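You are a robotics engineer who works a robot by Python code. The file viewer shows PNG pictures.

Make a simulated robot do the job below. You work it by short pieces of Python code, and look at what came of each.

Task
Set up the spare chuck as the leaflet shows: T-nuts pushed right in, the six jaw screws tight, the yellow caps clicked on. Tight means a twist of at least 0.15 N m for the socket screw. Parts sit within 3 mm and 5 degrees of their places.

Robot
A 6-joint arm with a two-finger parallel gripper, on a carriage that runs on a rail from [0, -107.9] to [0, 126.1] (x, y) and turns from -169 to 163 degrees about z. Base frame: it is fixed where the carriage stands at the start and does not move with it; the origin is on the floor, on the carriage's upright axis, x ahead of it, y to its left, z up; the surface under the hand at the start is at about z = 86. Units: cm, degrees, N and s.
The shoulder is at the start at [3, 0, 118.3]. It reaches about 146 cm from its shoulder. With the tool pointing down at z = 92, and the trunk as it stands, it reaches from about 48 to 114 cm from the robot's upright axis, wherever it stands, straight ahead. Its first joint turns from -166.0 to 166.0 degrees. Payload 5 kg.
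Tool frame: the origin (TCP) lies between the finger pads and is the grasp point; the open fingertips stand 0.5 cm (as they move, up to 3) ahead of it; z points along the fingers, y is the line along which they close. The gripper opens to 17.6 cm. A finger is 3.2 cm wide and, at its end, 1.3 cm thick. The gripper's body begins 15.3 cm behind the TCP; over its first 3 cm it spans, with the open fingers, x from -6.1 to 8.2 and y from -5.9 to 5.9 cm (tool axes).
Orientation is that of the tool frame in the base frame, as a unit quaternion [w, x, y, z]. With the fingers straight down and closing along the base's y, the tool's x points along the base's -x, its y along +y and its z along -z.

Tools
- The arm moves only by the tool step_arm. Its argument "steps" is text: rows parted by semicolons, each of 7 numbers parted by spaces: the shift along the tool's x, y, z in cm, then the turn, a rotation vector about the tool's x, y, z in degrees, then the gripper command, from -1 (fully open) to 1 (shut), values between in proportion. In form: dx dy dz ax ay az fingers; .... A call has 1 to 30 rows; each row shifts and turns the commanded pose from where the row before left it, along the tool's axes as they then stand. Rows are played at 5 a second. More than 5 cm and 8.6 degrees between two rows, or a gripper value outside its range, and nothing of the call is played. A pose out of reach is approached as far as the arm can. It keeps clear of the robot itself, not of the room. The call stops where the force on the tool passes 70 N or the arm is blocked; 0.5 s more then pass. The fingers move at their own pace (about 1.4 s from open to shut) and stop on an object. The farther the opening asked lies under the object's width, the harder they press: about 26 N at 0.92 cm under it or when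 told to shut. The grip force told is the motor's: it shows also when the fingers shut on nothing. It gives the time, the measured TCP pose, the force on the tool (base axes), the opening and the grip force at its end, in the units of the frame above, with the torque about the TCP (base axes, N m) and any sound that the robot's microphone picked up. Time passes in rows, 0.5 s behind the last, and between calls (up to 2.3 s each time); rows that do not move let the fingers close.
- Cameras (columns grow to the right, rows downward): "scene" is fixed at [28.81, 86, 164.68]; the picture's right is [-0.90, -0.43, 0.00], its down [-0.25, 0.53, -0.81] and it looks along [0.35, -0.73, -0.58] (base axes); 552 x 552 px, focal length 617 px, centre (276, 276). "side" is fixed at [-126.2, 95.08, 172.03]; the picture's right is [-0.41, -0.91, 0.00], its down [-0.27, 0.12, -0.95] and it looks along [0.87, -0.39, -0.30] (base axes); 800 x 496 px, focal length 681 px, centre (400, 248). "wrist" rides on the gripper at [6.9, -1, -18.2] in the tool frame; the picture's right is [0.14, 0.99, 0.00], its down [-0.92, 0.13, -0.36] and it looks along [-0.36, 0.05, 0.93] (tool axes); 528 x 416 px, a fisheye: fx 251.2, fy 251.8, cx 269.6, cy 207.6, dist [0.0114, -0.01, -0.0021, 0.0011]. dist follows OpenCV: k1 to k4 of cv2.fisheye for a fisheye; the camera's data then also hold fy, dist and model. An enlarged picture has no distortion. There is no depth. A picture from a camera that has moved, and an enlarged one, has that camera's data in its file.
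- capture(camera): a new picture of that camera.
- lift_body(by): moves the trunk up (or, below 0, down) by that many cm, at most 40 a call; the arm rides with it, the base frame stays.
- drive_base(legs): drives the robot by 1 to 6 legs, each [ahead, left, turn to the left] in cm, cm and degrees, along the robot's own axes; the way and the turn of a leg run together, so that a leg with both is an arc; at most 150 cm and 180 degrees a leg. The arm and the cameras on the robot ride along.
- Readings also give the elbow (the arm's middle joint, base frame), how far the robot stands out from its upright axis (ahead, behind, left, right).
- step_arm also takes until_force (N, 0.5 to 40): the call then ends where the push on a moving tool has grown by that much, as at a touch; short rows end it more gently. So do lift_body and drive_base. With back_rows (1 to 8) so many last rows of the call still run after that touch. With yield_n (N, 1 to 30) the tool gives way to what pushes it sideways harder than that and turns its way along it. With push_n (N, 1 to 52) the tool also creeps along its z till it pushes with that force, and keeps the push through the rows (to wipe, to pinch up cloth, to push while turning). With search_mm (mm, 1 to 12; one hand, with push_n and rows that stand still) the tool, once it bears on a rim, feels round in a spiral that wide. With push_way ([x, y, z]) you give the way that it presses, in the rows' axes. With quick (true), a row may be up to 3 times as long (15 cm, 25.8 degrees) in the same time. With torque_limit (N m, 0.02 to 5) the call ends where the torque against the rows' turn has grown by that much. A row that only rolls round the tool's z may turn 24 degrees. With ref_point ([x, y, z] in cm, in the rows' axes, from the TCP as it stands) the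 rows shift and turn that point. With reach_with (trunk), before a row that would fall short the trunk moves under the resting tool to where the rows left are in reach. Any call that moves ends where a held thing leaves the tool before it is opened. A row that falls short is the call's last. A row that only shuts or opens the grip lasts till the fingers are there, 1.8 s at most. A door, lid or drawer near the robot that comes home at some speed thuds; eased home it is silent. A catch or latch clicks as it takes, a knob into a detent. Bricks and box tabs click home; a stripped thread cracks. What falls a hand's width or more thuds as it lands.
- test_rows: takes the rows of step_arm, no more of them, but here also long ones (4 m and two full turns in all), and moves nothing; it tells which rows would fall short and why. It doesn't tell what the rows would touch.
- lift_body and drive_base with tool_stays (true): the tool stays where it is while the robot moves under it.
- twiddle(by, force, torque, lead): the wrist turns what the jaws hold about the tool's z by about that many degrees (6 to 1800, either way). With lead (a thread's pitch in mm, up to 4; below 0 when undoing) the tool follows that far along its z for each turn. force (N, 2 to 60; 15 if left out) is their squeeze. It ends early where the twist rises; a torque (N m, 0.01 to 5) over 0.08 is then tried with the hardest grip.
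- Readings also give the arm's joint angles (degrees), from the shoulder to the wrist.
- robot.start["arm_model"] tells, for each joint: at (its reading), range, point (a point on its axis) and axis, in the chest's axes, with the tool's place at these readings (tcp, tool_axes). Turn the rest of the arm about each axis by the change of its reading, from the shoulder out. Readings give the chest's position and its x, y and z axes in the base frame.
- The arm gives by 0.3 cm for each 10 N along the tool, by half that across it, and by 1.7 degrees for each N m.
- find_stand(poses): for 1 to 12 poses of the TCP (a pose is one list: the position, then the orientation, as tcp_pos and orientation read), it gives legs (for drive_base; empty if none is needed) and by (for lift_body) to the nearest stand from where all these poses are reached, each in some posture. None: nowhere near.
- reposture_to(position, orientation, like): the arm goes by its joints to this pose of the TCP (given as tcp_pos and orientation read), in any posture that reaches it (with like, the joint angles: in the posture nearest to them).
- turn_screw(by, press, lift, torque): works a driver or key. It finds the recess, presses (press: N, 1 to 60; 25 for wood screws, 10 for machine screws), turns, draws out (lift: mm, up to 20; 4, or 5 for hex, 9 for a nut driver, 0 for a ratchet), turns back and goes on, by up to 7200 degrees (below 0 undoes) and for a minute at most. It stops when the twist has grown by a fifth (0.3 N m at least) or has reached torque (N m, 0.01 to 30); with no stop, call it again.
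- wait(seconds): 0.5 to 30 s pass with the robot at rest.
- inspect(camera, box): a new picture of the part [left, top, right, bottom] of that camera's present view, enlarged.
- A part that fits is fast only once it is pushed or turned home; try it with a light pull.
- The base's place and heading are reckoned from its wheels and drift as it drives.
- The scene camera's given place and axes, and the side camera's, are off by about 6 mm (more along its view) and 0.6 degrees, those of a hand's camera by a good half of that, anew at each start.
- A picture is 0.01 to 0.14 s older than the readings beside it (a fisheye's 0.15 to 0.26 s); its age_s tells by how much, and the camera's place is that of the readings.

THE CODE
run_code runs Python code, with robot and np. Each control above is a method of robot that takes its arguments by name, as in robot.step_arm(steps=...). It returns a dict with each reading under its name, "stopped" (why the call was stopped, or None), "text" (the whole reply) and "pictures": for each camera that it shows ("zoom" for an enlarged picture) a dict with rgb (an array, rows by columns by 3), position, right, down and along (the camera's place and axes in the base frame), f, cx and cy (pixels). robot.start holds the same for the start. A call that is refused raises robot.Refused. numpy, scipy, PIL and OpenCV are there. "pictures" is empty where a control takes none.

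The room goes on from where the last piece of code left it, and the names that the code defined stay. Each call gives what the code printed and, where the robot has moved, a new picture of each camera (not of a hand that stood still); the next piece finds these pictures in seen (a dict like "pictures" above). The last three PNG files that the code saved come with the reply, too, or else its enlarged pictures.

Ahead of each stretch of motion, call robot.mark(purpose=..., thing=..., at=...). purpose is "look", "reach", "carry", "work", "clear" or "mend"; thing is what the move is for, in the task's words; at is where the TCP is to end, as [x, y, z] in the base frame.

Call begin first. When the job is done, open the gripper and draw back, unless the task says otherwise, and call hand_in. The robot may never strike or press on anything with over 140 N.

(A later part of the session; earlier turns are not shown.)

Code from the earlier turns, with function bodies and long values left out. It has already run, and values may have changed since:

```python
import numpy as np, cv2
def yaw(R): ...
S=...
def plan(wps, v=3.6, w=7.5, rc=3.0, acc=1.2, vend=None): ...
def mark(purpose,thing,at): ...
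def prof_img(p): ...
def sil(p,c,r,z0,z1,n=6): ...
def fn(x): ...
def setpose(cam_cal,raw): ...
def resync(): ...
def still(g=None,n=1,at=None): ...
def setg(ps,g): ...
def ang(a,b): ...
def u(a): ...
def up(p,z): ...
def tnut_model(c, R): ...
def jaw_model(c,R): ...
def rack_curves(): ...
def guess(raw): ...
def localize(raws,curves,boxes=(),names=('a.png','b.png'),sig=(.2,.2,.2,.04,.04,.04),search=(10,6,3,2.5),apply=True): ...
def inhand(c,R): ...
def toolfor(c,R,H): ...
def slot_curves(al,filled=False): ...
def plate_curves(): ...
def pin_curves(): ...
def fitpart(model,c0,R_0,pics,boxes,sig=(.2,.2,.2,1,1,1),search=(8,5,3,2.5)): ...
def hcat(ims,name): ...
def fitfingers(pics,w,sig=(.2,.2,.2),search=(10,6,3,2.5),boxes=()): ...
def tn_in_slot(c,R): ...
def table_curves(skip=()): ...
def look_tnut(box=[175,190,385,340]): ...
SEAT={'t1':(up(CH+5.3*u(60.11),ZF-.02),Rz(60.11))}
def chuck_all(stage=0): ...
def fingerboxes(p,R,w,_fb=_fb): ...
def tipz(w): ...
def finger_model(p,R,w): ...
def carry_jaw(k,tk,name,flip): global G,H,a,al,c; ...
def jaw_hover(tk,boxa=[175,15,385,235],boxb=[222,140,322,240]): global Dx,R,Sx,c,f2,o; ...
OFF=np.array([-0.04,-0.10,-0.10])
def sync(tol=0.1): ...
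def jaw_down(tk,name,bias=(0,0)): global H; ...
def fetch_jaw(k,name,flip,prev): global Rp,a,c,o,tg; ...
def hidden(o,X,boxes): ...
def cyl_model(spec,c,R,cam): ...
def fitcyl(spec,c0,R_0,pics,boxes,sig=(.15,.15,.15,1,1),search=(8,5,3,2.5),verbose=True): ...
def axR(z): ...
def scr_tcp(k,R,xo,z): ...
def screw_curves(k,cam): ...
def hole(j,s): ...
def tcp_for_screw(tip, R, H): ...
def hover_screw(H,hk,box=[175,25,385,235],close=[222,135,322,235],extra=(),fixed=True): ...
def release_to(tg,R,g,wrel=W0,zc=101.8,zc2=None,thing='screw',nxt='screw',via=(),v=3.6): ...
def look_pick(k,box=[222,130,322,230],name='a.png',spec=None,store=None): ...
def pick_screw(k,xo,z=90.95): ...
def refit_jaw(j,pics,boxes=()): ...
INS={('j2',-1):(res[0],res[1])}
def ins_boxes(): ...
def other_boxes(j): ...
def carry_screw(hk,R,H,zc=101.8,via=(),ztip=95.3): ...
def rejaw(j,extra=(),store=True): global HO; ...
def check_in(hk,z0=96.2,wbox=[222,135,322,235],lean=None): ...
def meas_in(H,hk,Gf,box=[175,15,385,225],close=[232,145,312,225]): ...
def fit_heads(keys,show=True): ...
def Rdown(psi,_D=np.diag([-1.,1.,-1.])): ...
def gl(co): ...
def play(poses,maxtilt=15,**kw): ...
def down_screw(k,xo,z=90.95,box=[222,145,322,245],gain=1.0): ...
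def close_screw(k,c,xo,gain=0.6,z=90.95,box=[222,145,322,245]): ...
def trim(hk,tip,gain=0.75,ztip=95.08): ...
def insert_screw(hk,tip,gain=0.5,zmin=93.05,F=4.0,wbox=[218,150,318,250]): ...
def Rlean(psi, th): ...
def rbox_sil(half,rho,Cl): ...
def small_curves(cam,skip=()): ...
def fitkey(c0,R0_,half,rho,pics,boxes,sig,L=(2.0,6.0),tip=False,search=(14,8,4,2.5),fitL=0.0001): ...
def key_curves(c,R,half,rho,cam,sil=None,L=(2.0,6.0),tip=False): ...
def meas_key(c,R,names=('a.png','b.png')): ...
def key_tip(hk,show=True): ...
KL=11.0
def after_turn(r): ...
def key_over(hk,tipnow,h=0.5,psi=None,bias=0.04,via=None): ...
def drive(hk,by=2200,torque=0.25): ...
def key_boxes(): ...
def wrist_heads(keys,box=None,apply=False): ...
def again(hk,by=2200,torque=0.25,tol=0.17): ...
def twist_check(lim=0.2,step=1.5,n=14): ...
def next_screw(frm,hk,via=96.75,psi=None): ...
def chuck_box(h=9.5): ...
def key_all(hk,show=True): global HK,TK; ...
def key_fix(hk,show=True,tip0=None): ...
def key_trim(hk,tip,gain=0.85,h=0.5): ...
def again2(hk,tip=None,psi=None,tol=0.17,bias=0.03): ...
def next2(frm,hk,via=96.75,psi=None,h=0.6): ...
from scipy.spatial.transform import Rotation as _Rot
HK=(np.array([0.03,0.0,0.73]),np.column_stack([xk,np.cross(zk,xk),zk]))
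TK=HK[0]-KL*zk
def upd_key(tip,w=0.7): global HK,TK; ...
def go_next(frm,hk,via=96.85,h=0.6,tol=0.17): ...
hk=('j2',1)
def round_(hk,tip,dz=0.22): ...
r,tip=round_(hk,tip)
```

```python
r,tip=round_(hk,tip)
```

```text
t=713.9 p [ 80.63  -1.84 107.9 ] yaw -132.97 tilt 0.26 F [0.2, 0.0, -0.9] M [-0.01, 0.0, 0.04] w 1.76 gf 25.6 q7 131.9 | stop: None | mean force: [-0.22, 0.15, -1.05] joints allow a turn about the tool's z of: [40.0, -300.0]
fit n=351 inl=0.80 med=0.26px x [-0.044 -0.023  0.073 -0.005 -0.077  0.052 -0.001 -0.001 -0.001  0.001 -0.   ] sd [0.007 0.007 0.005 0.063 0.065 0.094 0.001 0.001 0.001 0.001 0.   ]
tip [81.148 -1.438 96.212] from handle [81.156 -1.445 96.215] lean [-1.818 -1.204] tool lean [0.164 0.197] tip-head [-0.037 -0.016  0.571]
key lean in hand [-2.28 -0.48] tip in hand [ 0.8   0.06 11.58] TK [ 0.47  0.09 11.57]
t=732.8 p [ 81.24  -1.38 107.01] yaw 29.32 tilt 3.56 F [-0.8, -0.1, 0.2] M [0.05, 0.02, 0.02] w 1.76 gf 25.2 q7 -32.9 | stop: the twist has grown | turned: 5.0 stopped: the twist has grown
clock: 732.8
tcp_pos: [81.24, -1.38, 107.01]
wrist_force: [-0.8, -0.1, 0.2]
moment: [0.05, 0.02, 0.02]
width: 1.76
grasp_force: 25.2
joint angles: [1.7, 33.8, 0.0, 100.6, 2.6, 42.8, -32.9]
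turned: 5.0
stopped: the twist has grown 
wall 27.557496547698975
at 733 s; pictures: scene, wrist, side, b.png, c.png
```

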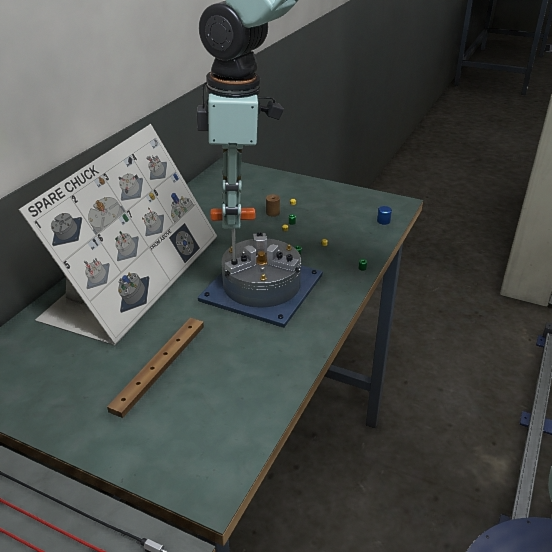

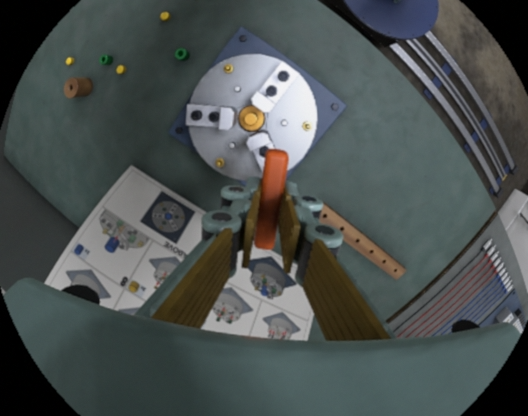

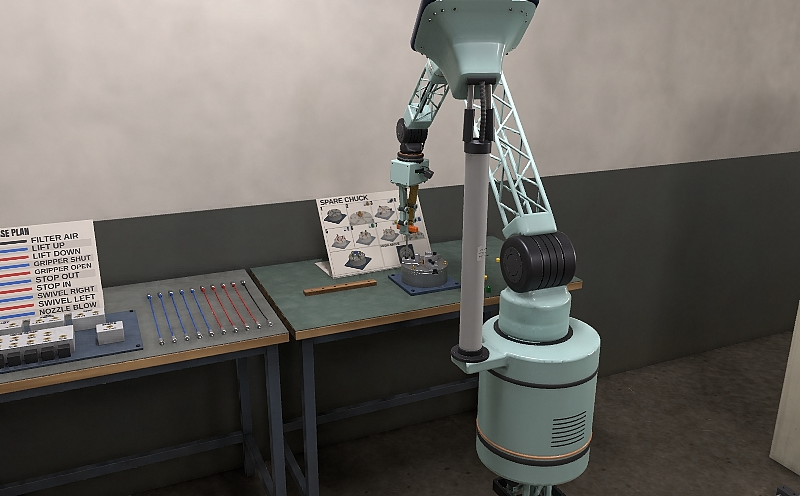

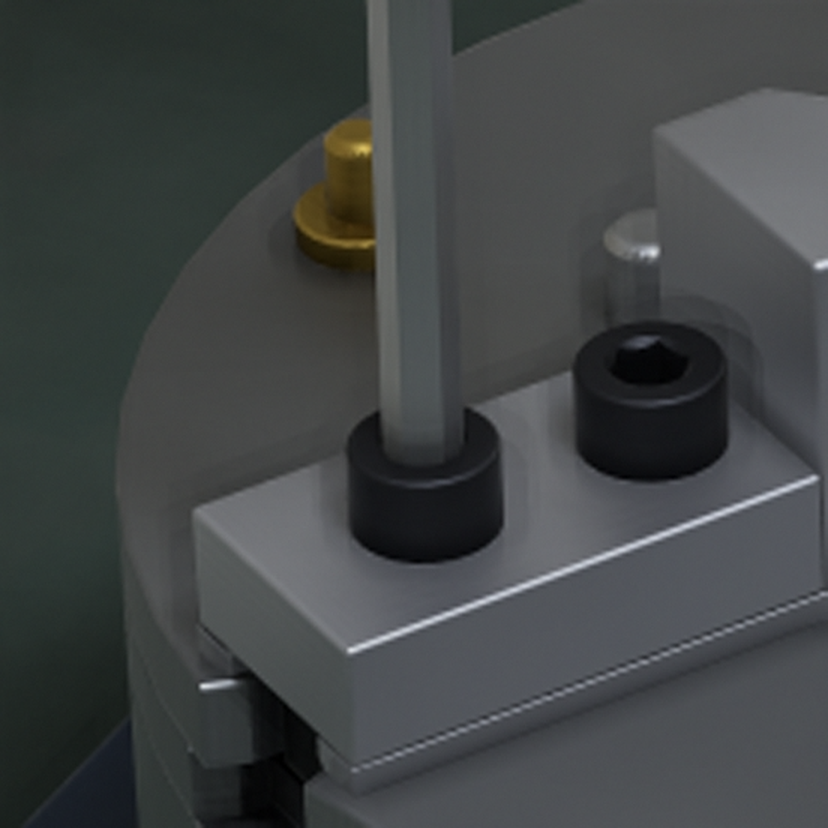

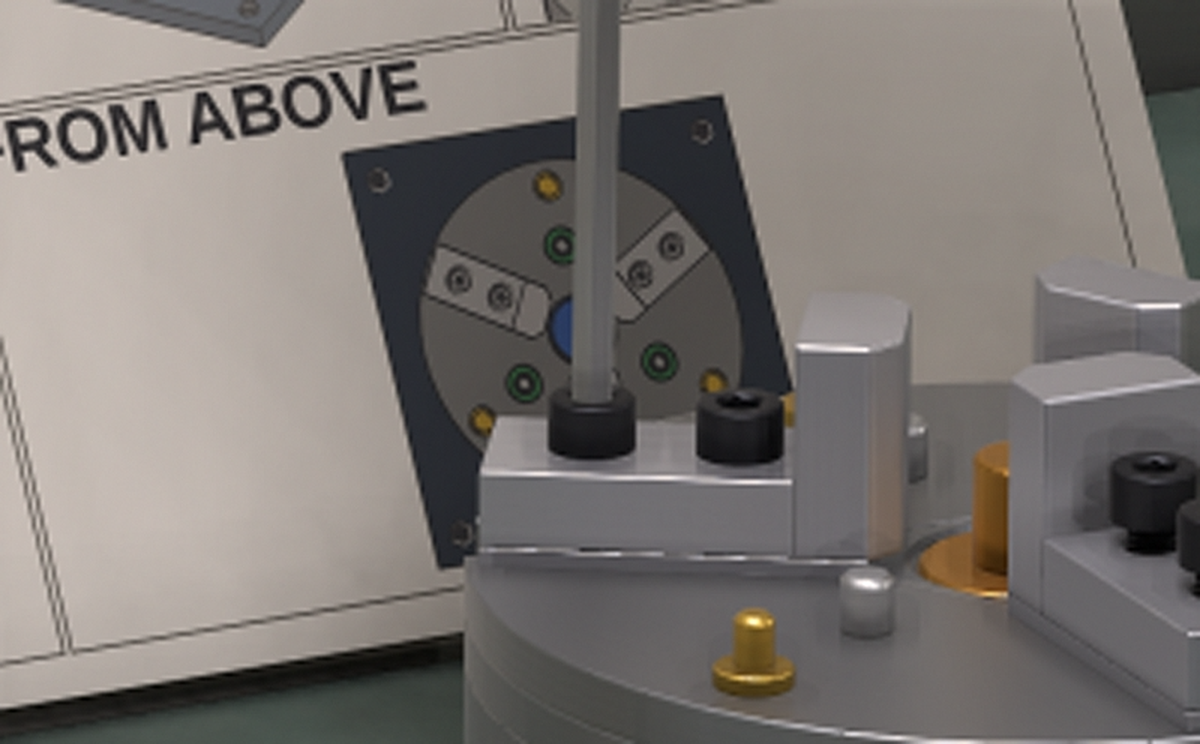

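```python
r=twist_check()
tip=key_fix(hk,show=False); upd_key(up(tip[:2],S.p[2]+OFF[2]-TK[2]),w=1.0)
c,R=meas_key(S.cp+S.cR@HK[0],S.cR@HK[1])
wrist_heads([('j3',-1),('j3',1),('j2',-1),('j1',-1),('j1',1)])
```

```text
t=734.0 p [ 81.38  -1.36 106.81] yaw 25.90 tilt 2.84 F [-0.3, 1.0, -1.4] M [0.08, -0.06, 0.01] w 1.76 gf 26.0 q7 -29.0 | stop: stopped in row 4: the torque grew by the amount asked; the commanded pose is now the measured one | joints allow a turn about the tool's z of: [200.0, -140.0] stopped in row 4: the torque grew by the amount asked; the commanded pose is now the measured one
turned 3.8999999999999986 moment [0.08, -0.06, 0.01] stopped in row 4: the torque grew by the amount asked; the commanded pose is now the measured one
fit n=338 inl=0.87 med=0.26px x [-0.216  0.018  0.057 -0.798 -0.221  0.281 -0.001 -0.    -0.     0.001  0.   ] sd [0.008 0.008 0.006 0.077 0.072 0.106 0.001 0.001 0.001 0.001 0.   ]
tip [81.228 -1.471 95.19 ] from handle [81.215 -1.456 95.19 ] lean [-0.481  0.074] tool lean [-2.526 -1.286] tip-head [ 0.043 -0.049 -0.449]
key lean in hand [-2.43  0.33] tip in hand [ 0.68  0.03 11.55] TK [ 0.5  -0.06 11.55]
fit n=80 inl=0.82 med=0.28px x [-0.144 -0.067 -0.173 -0.268  0.497  0.389 -0.     0.    -0.     0.     0.   ] sd [0.006 0.004 0.022 0.188 0.267 0.042 0.001 0.001 0.001 0.001 0.   ]
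key in hand [0.197 0.003 0.727] [ 0.999 -0.007 -0.052] [-0.052  0.006 -0.999]
fit n=262 inl=0.73 med=0.44px x [-0.017  0.051  0.083  0.023  0.034 -0.019] sd [0.022 0.022 0.01  0.038 0.038 0.028]
pose [ 81.323  -1.409 106.793] was [ 81.34  -1.46 106.71] off to reading [-0.057 -0.049 -0.017] yaw 26.05 tilt [2.633 1.294]
('j3', -1) wrist [ 80.156 -10.658  95.68 ] [ 4.277  0.02  95.68 ]
('j3', 1) wrist [ 81.218 -12.574  95.68 ] [ 6.467 -0.023 95.68 ]
('j2', -1) wrist [80.065 -3.458 95.652] [ 4.076 -0.047 95.652]
('j1', -1) wrist [73.793 -6.968 96.082] [ 4.2   -0.008 96.082]
('j1', 1) wrist [71.595 -6.987 96.102] [ 6.398  0.006 96.102]
at 734 s; pictures: scene, wrist, side, a.png
```

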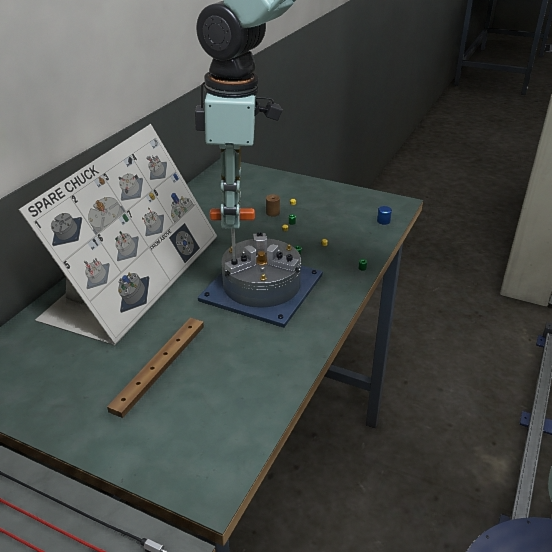

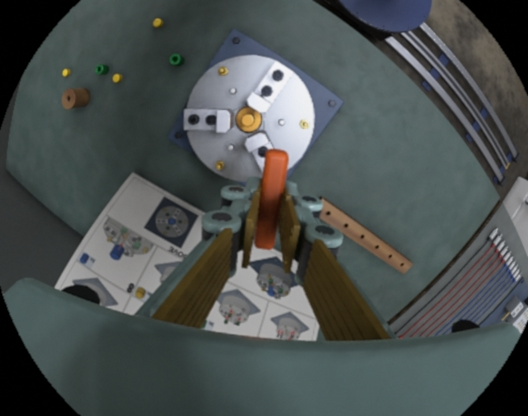

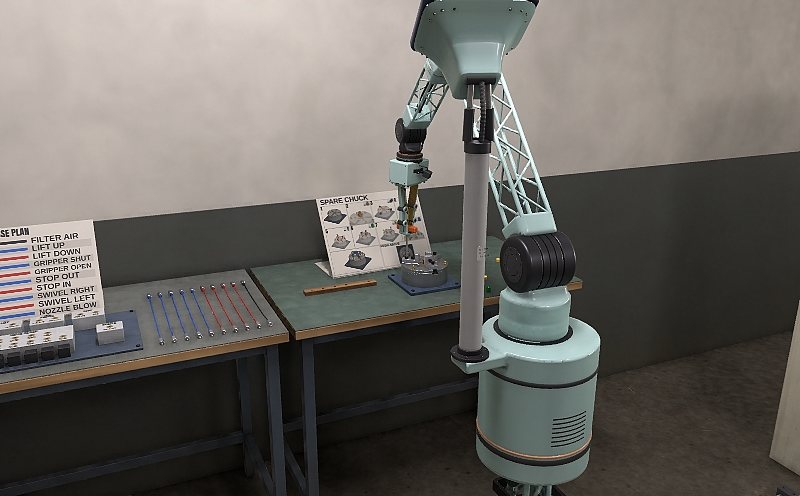

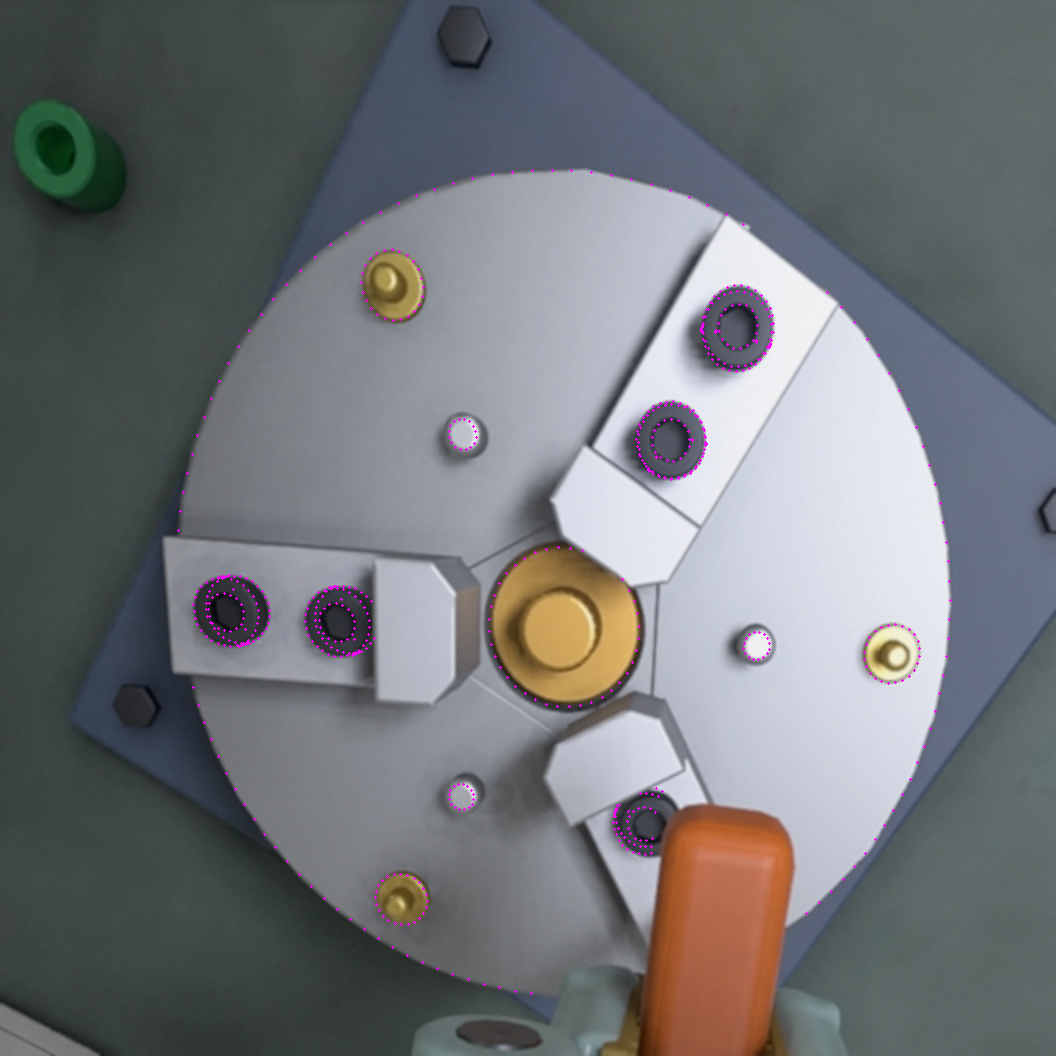

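```python
S.cp=S.p+OFF; S.cR=S.R.copy()
piv=np.array([0.0,0,0.7])
pw=S.cp+S.cR@piv
ty=np.degrees(np.arcsin(-S.R[2,0]))   # tilt about tool y
print('tool x z-comp',S.R[2,0],ty)
Rt=Rdown(yaw(S.R))
# overshoot 0.7 deg in the same sense
rv=_Rot.from_matrix(S.cR.T@Rt).as_rotvec(degrees=True); print(rv)
Rt2=S.cR@_Rot.from_rotvec(rv+np.array([0,0.7*np.sign(rv[1]),0]),degrees=True).as_matrix()
tg=pw+np.array([0.03,0.0,0])-Rt2@piv
mark('mend','key',tg)
poses=[]
for f in (0.34,0.67,1.0):
    Rf=S.cR@_Rot.from_rotvec(f*_Rot.from_matrix(S.cR.T@Rt2).as_rotvec()).as_matrix()
    poses.append((pw+f*np.array([0.03,0,0])-Rf@piv,Rf,1.0))
r=play(poses+still(n=2,at=poses[-1]))
HK=(np.array([0.2,0,0.6]),np.diag([1.,-1,-1])); TK=np.array([0.2,0,11.56])
tip=key_fix(hk,show=False,tip0=np.array([81.2,-1.44,95.19]))
print('lean in hand',np.degrees((S.R.T@S.keylean)[:2]))
c,R=meas_key(S.cp+S.cR@HK[0],S.cR@HK[1])
```

```text
tool x z-comp -0.04946651405153162 2.8353796171529013
[ 0.054  2.835 -0.001]
t=735.1 p [ 81.62  -1.13 107.02] yaw 25.65 tilt 0.47 F [3.7, 2.4, 0.2] M [0.3, -0.42, 0.01] w 1.76 gf 25.8 q7 -26.6 | stop: None | mean force: [3.22, 1.97, -1.36] joints allow a turn about the tool's z of: [190.0, -140.0]
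fit n=345 inl=0.88 med=0.26px x [-0.091 -0.003  0.021 -0.124 -0.556 -0.337 -0.001 -0.    -0.     0.001 -0.   ] sd [0.008 0.009 0.006 0.078 0.074 0.109 0.001 0.001 0.001 0.001 0.   ]
tip [81.23  -1.475 95.21 ] from handle [81.215 -1.467 95.21 ] lean [0.076 0.428] tool lean [-0.421 -0.213] tip-head [ 0.045 -0.053 -0.429]
lean in hand [-0.726  0.363]
fit n=85 inl=0.79 med=0.45px x [-0.006  0.003 -0.121 -0.155  0.453 -0.183 -0.    -0.    -0.     0.     0.   ] sd [0.004 0.004 0.02  0.232 0.236 0.043 0.001 0.001 0.001 0.001 0.   ]
key in hand [0.202 0.006 0.721] [ 1.     0.003 -0.008] [-0.008 -0.001 -1.   ]
at 735 s; pictures: scene, wrist, side, a.png
```

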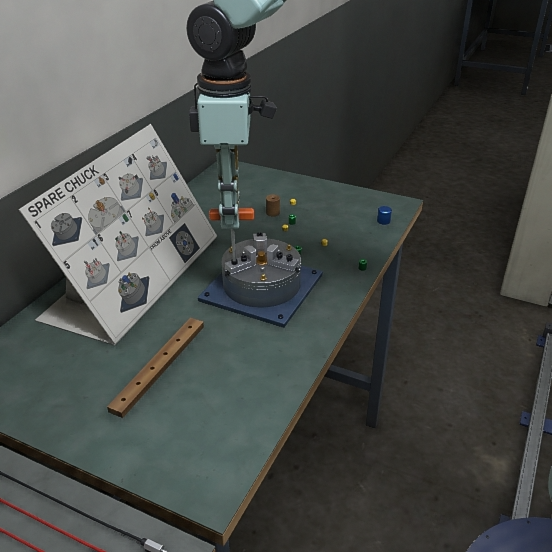

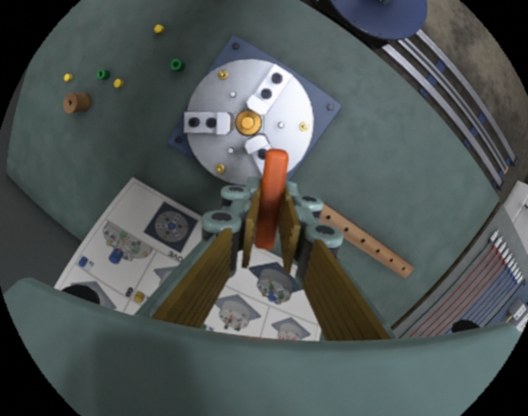

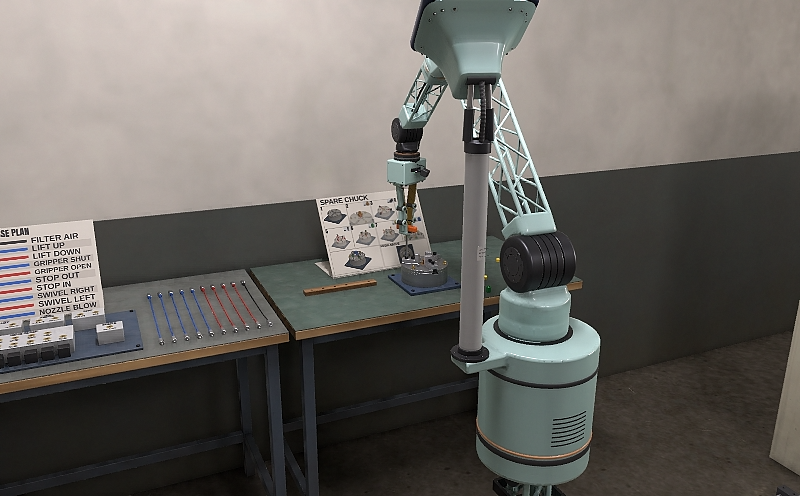

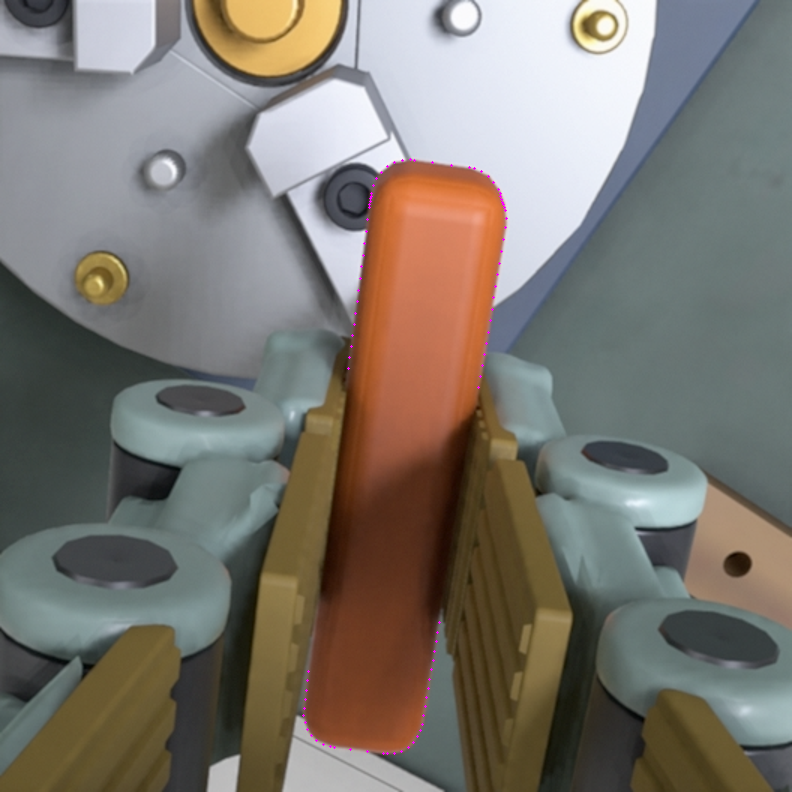

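```python
zk=np.array([-np.radians(0.55),np.radians(0.1),-1.0]); zk/=np.linalg.norm(zk)
xk=np.array([1.0,0,0]); xk-=zk*(xk@zk); xk/=np.linalg.norm(xk)
HK=(np.array([0.2,0.0,0.62]),np.column_stack([xk,np.cross(zk,xk),zk])); TK=HK[0]-KL*zk
INS[('j2',1)]=(np.array([81.19,-1.42,95.66]),np.eye(3))
hk=('j1',-1)
# unloaded pose first
Ru=S.R.copy(); tip0=np.array([81.2,-1.44,95.19])
pu=tip0-Ru@TK
S.cp=pu-np.array([0.05,0.03,0.0])     # the commanded place differs from it by the arm's give only
R=Rdown(yaw(S.R)); c=INS[hk][0]
tg=c+np.array([-0.03,0,0.62])-R@TK
mark('reach','jaw screw',tg)
p1=pu+np.array([0,0,98.2-95.19])
keep=(S.cp.copy(),S.cR.copy()); S.cp,S.cR=pu.copy(),Ru.copy()
poses=plan([(p1,None,None),(up(tg[:2],p1[2]),R,None),(tg,R,None)],rc=0.6,v=2.5)
S.cp,S.cR=keep
poses=[(pu+np.array([0,0,0.1]),Ru,1.0)]+poses[:1]+[((poses[0][0]+poses[1][0])/2,poses[0][1],1.0)]+poses[1:]
print([tuple((q[0]+q[1]@TK).round(2).tolist()) for q in poses])
r=play(poses+still(n=2,at=poses[-1]))
tip=key_fix(hk)
```

```text
[(81.2, -1.44, 95.29), (81.2, -1.44, 95.91), (81.2, -1.44, 96.79), (81.2, -1.44, 97.67), (79.87, -2.42, 98.2), (78.1, -3.73, 98.2), (76.33, -5.04, 98.2), (74.56, -6.35, 98.2), (73.74, -6.95, 97.44), (73.74, -6.95, 96.7)]
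t=737.7 p [ 73.97  -6.77 108.4 ] yaw 25.65 tilt 0.23 F [1.0, 0.1, 0.1] M [-0.02, -0.02, -0.01] w 1.76 gf 25.4 q7 -30.9 | stop: None | mean force: [-0.19, -0.03, -0.72] joints allow a turn about the tool's z of: [200.0, -140.0]
fit n=355 inl=0.82 med=0.44px x [-0.025  0.074 -0.142  0.013  0.004 -0.253 -0.001 -0.    -0.     0.    -0.   ] sd [0.007 0.008 0.005 0.079 0.066 0.108 0.001 0.001 0.001 0.001 0.   ]
tip [73.726 -6.895 96.565] from handle [73.716 -6.875 96.56 ] lean [0.458 0.313] tool lean [-0.223 -0.051] tip-head [-0.046  0.057  0.483]
at 738 s; pictures: scene, wrist, side, b.png, c.png
```

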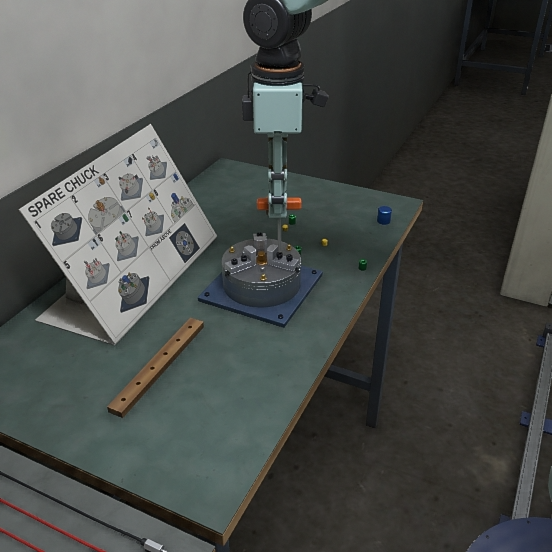

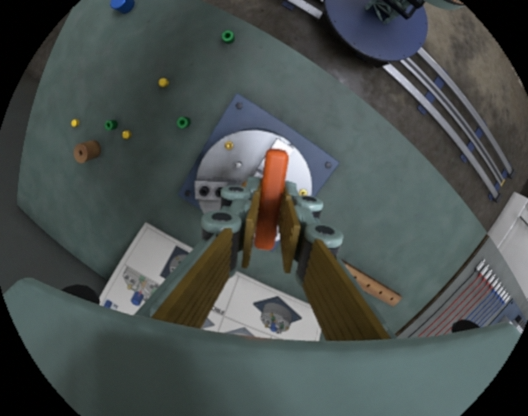

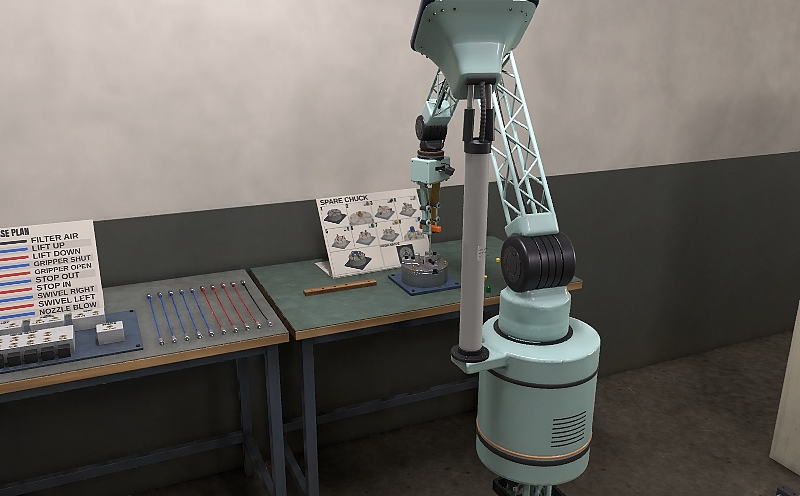

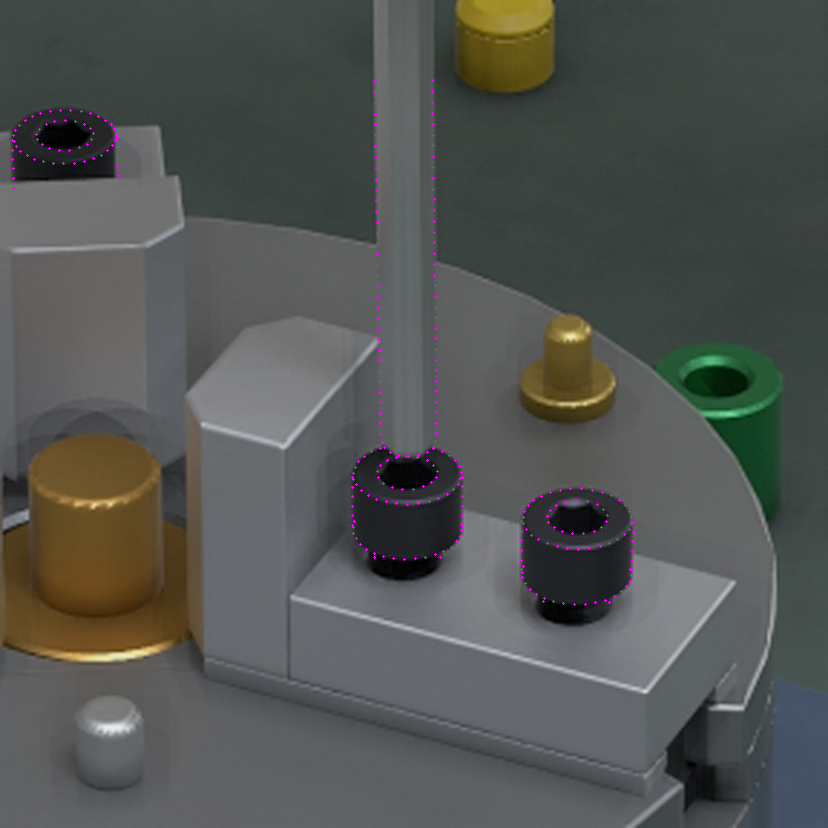

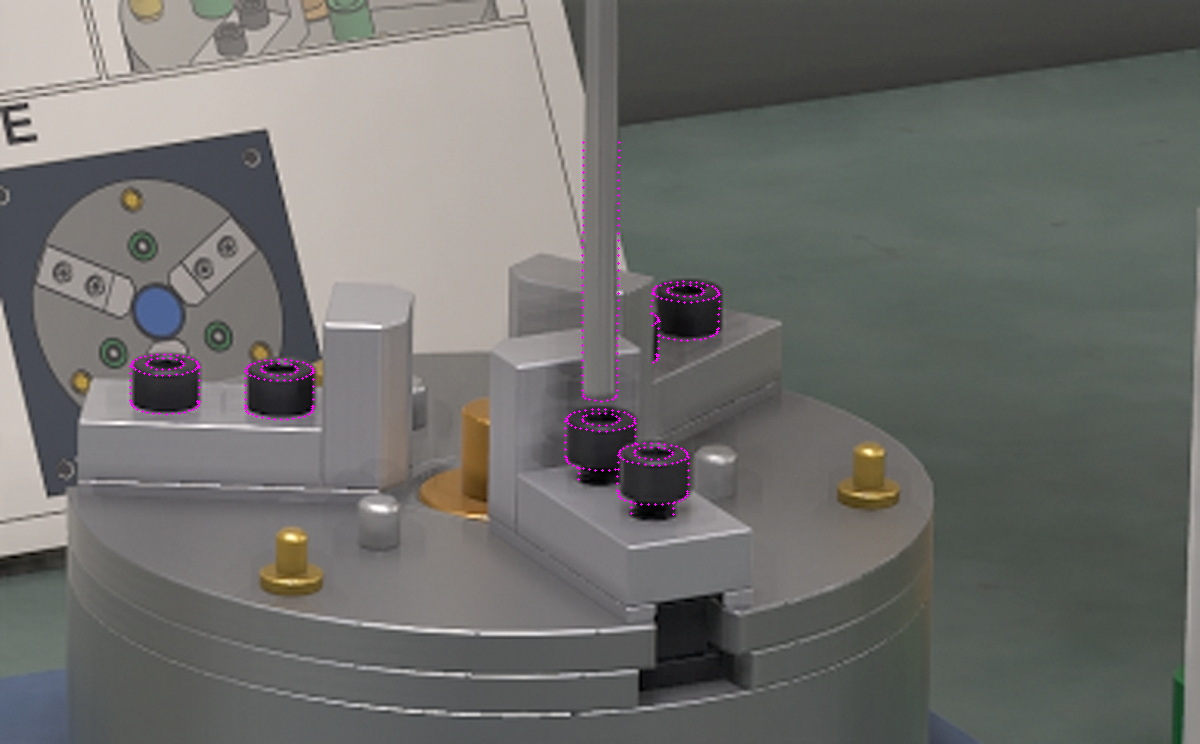

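```python
upd_key(tip)
r=drive(hk)
INS[hk]=(INS[hk][0]-np.array([0,0,0.125*r['turned']/360]),np.eye(3))
fit_heads([hk],show=False); tip=key_fix(hk); upd_key(tip)
if r['stopped'] is None and r['turned']>500:
    r,tip=round_(hk,tip)
```

```text
key lean in hand [-0.71  0.05] tip in hand [ 0.24  0.08 11.73] TK [ 0.34 -0.01 11.68]
t=800.3 p [ 73.58  -6.99 107.85] yaw -146.39 tilt 1.75 F [0.3, 0.4, -0.4] M [0.0, 0.07, 0.03] w 1.76 gf 25.5 q7 142.8 | stop: None | turned: 451.0
clock: 800.3
tcp_pos: [73.58, -6.99, 107.85]
wrist_force: [0.3, 0.4, -0.4]
moment: [0.0, 0.07, 0.03]
width: 1.76
grasp_force: 25.5
joint angles: [5.0, 29.9, 0.0, 106.9, -1.8, 44.4, 142.8]
turned: 451.0 
wall 90.58542275428772
('j1', -1) [73.741 -6.974 95.866] [ 4.252 -0.002 95.866]
fit n=354 inl=0.76 med=0.48px x [ 0.199  0.147  0.017 -0.396 -0.249  0.036 -0.001 -0.    -0.001  0.001 -0.   ] sd [0.006 0.007 0.005 0.068 0.062 0.109 0.001 0.001 0.001 0.001 0.   ]
tip [73.805 -7.068 96.092] from handle [73.788 -7.053 96.087] lean [0.53  1.084] tool lean [1.337 1.122] tip-head [ 0.064 -0.094  0.226]
key lean in hand [-0.7  -0.27] tip in hand [ 0.59  0.09 11.65] TK [ 0.33  0.05 11.66]
at 800 s; pictures: scene, wrist, side, b.png, c.png
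```

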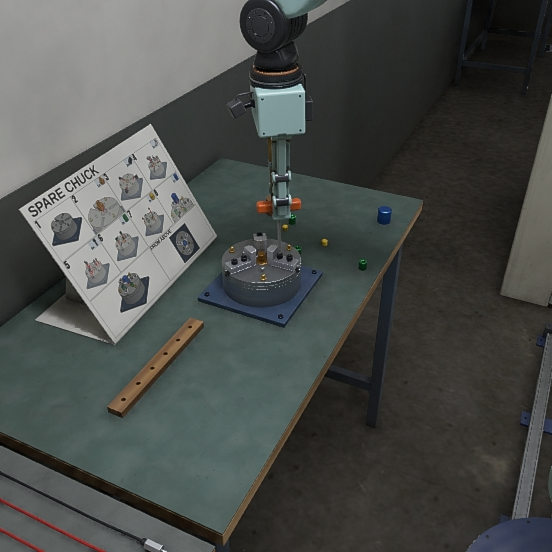

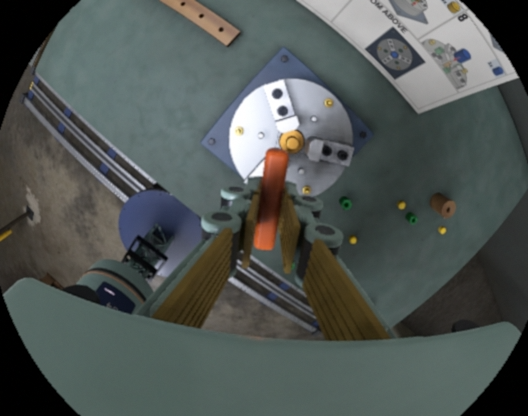

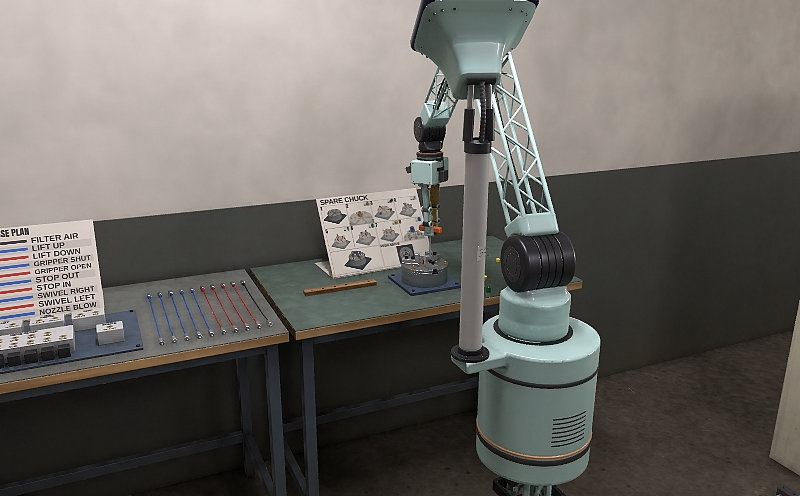

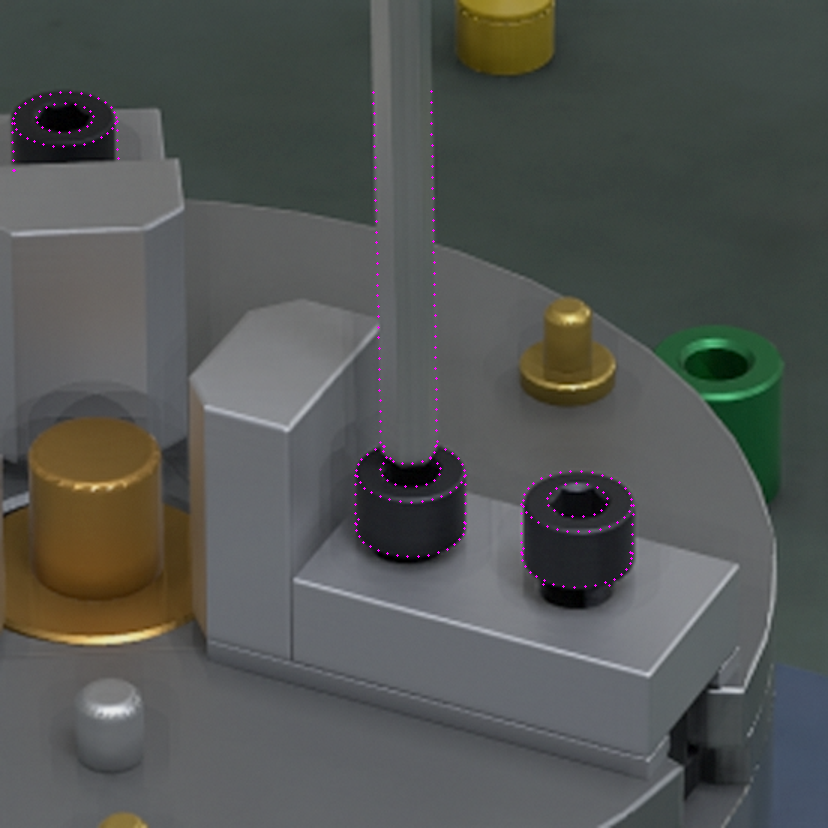

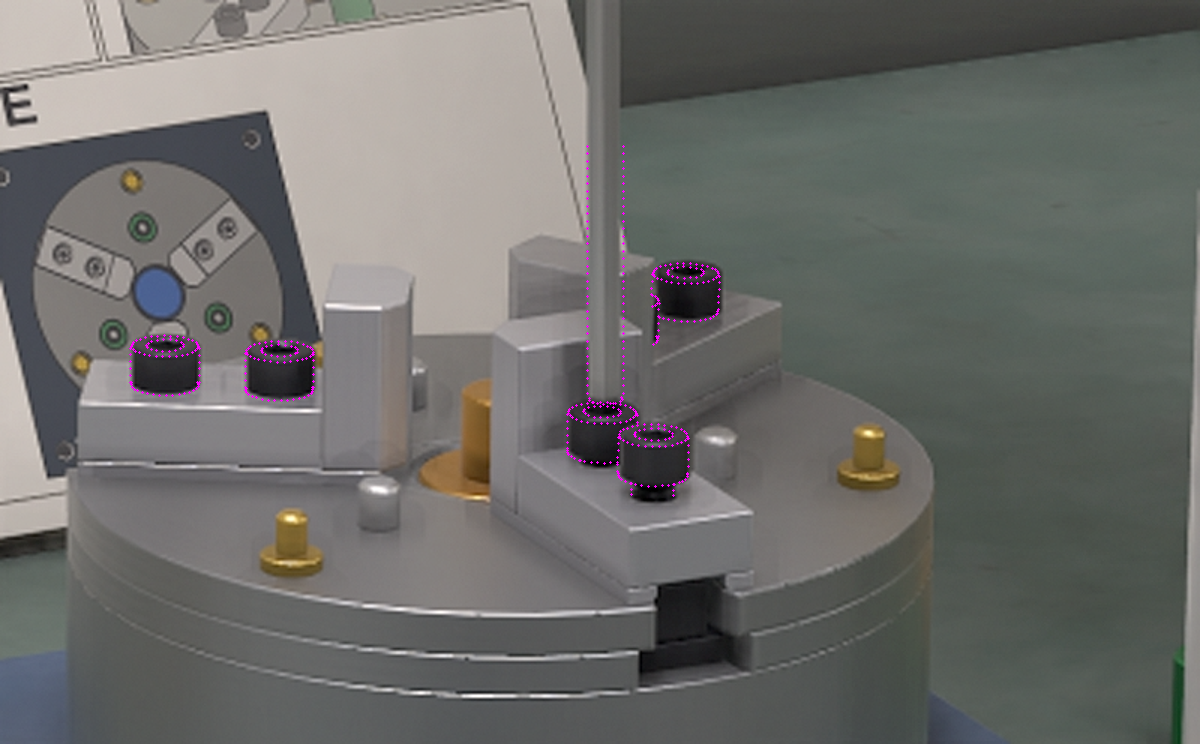

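```python
r,tip=round_(hk,tip-np.array([0,-0.03,0]))
```

```text
t=801.1 p [ 73.35  -7.14 108.3 ] yaw -146.39 tilt 0.32 F [-0.8, -0.4, -0.8] M [0.0, 0.04, -0.01] w 1.76 gf 25.6 q7 140.9 | stop: None | mean force: [-0.14, -0.35, -0.22] joints allow a turn about the tool's z of: [30.0, -310.0]
fit n=348 inl=0.77 med=0.46px x [-0.002  0.013  0.056 -0.194  0.098 -0.02  -0.001 -0.    -0.     0.     0.   ] sd [0.007 0.007 0.005 0.075 0.067 0.111 0.001 0.001 0.001 0.001 0.   ]
tip [73.732 -6.998 96.377] from handle [73.72  -6.998 96.422] lean [-0.635  0.037] tool lean [0.153 0.286] tip-head [-0.009 -0.024  0.511]
key lean in hand [-0.76 -0.24] tip in hand [ 0.54  0.   11.82] TK [ 0.35  0.05 11.74]
t=853.8 p [ 73.4   -7.01 107.57] yaw -144.22 tilt 1.78 F [-1.1, 0.4, -0.5] M [0.0, 0.06, 0.0] w 1.76 gf 26.1 q7 140.2 | stop: None | turned: 724.0
clock: 853.8
tcp_pos: [73.4, -7.01, 107.57]
wrist_force: [-1.1, 0.4, -0.5]
moment: [0.0, 0.06, 0.0]
width: 1.76
grasp_force: 26.1
joint angles: [5.1, 30.0, 0.0, 107.2, -1.7, 44.3, 140.2]
turned: 724.0 
wall 60.42522382736206
('j1', -1) [73.808 -7.167 95.589] [ 4.185  0.191 95.589]
fit n=345 inl=0.79 med=0.29px x [ 0.191  0.171  0.118 -0.402 -0.243  0.248 -0.001 -0.    -0.001  0.001 -0.   ] sd [0.006 0.007 0.005 0.066 0.063 0.101 0.001 0.001 0.001 0.001 0.   ]
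tip [73.592 -7.033 95.857] from handle [73.6   -7.049 95.843] lean [0.486 1.119] tool lean [1.496 0.965] tip-head [-0.217  0.135  0.268]
key lean in hand [-0.74 -0.57] tip in hand [ 0.59  0.09 11.6 ] TK [ 0.34  0.11 11.67]
at 854 s; pictures: scene, wrist, side, b.png, c.png
```

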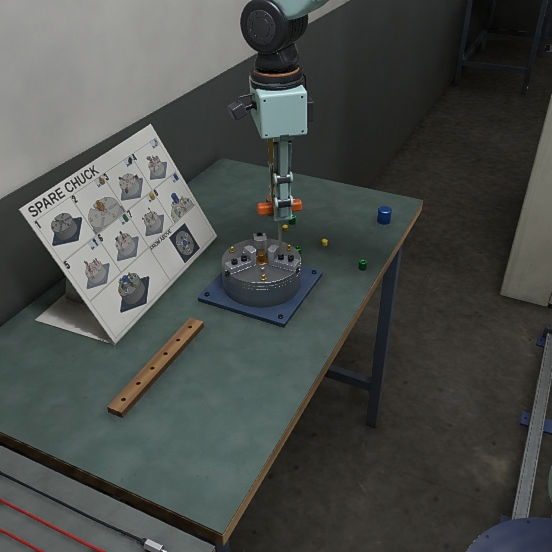

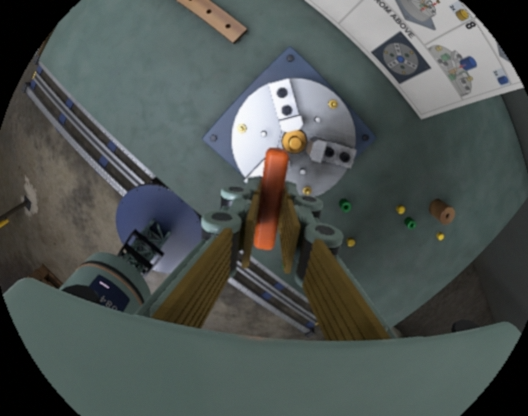

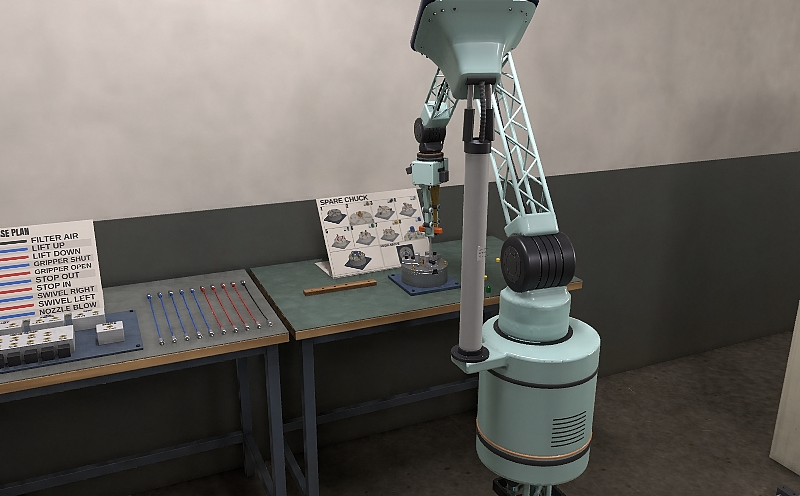

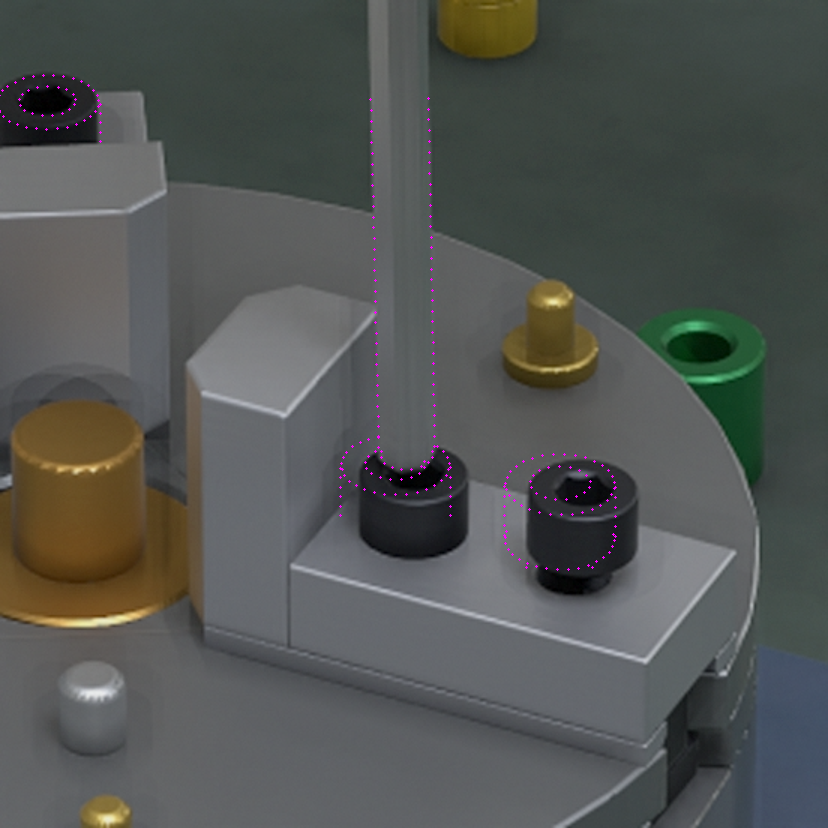

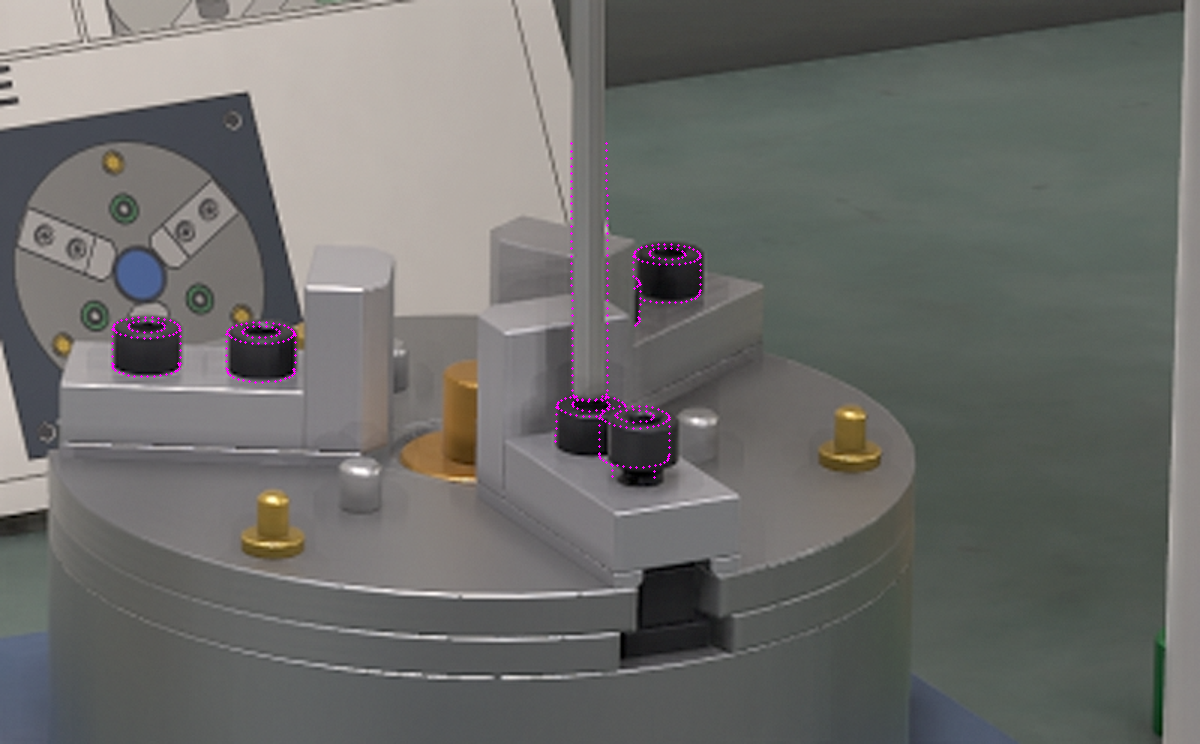

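```python
INS[('j1',-1)]=(np.array([73.55,-6.97,95.66]),np.eye(3)); INS[('j1',1)]=(np.array([71.33,-6.96,96.1]),np.eye(3))
fit_heads([('j1',-1),('j1',1)],show=False)
fit_heads([('j1',-1),('j1',1)],show=True)
tip=key_fix(hk,show=False)
print(SEAT.keys())
```

```text
('j1', -1) [73.476 -6.982 95.657] [ 4.518  0.006 95.657]
('j1', 1) [71.249 -6.904 96.119] [ 6.744 -0.077 96.119]
('j1', -1) [73.473 -6.979 95.66 ] [ 4.52   0.003 95.66 ]
('j1', 1) [71.252 -6.906 96.118] [ 6.741 -0.075 96.118]
fit n=341 inl=0.78 med=0.30px x [ 0.186  0.174  0.05  -0.147 -0.093  0.256 -0.001 -0.    -0.001  0.001  0.   ] sd [0.006 0.007 0.005 0.067 0.065 0.103 0.001 0.001 0.001 0.001 0.   ]
tip [73.594 -7.034 95.855] from handle [73.602 -7.051 95.846] lean [0.462 1.147] tool lean [1.496 0.965] tip-head [ 0.122 -0.054  0.195]
dict_keys(['t1', 't2', 't3', 'j3', 'j1', 'j2'])
at 854 s; pictures: b.png, c.png
```

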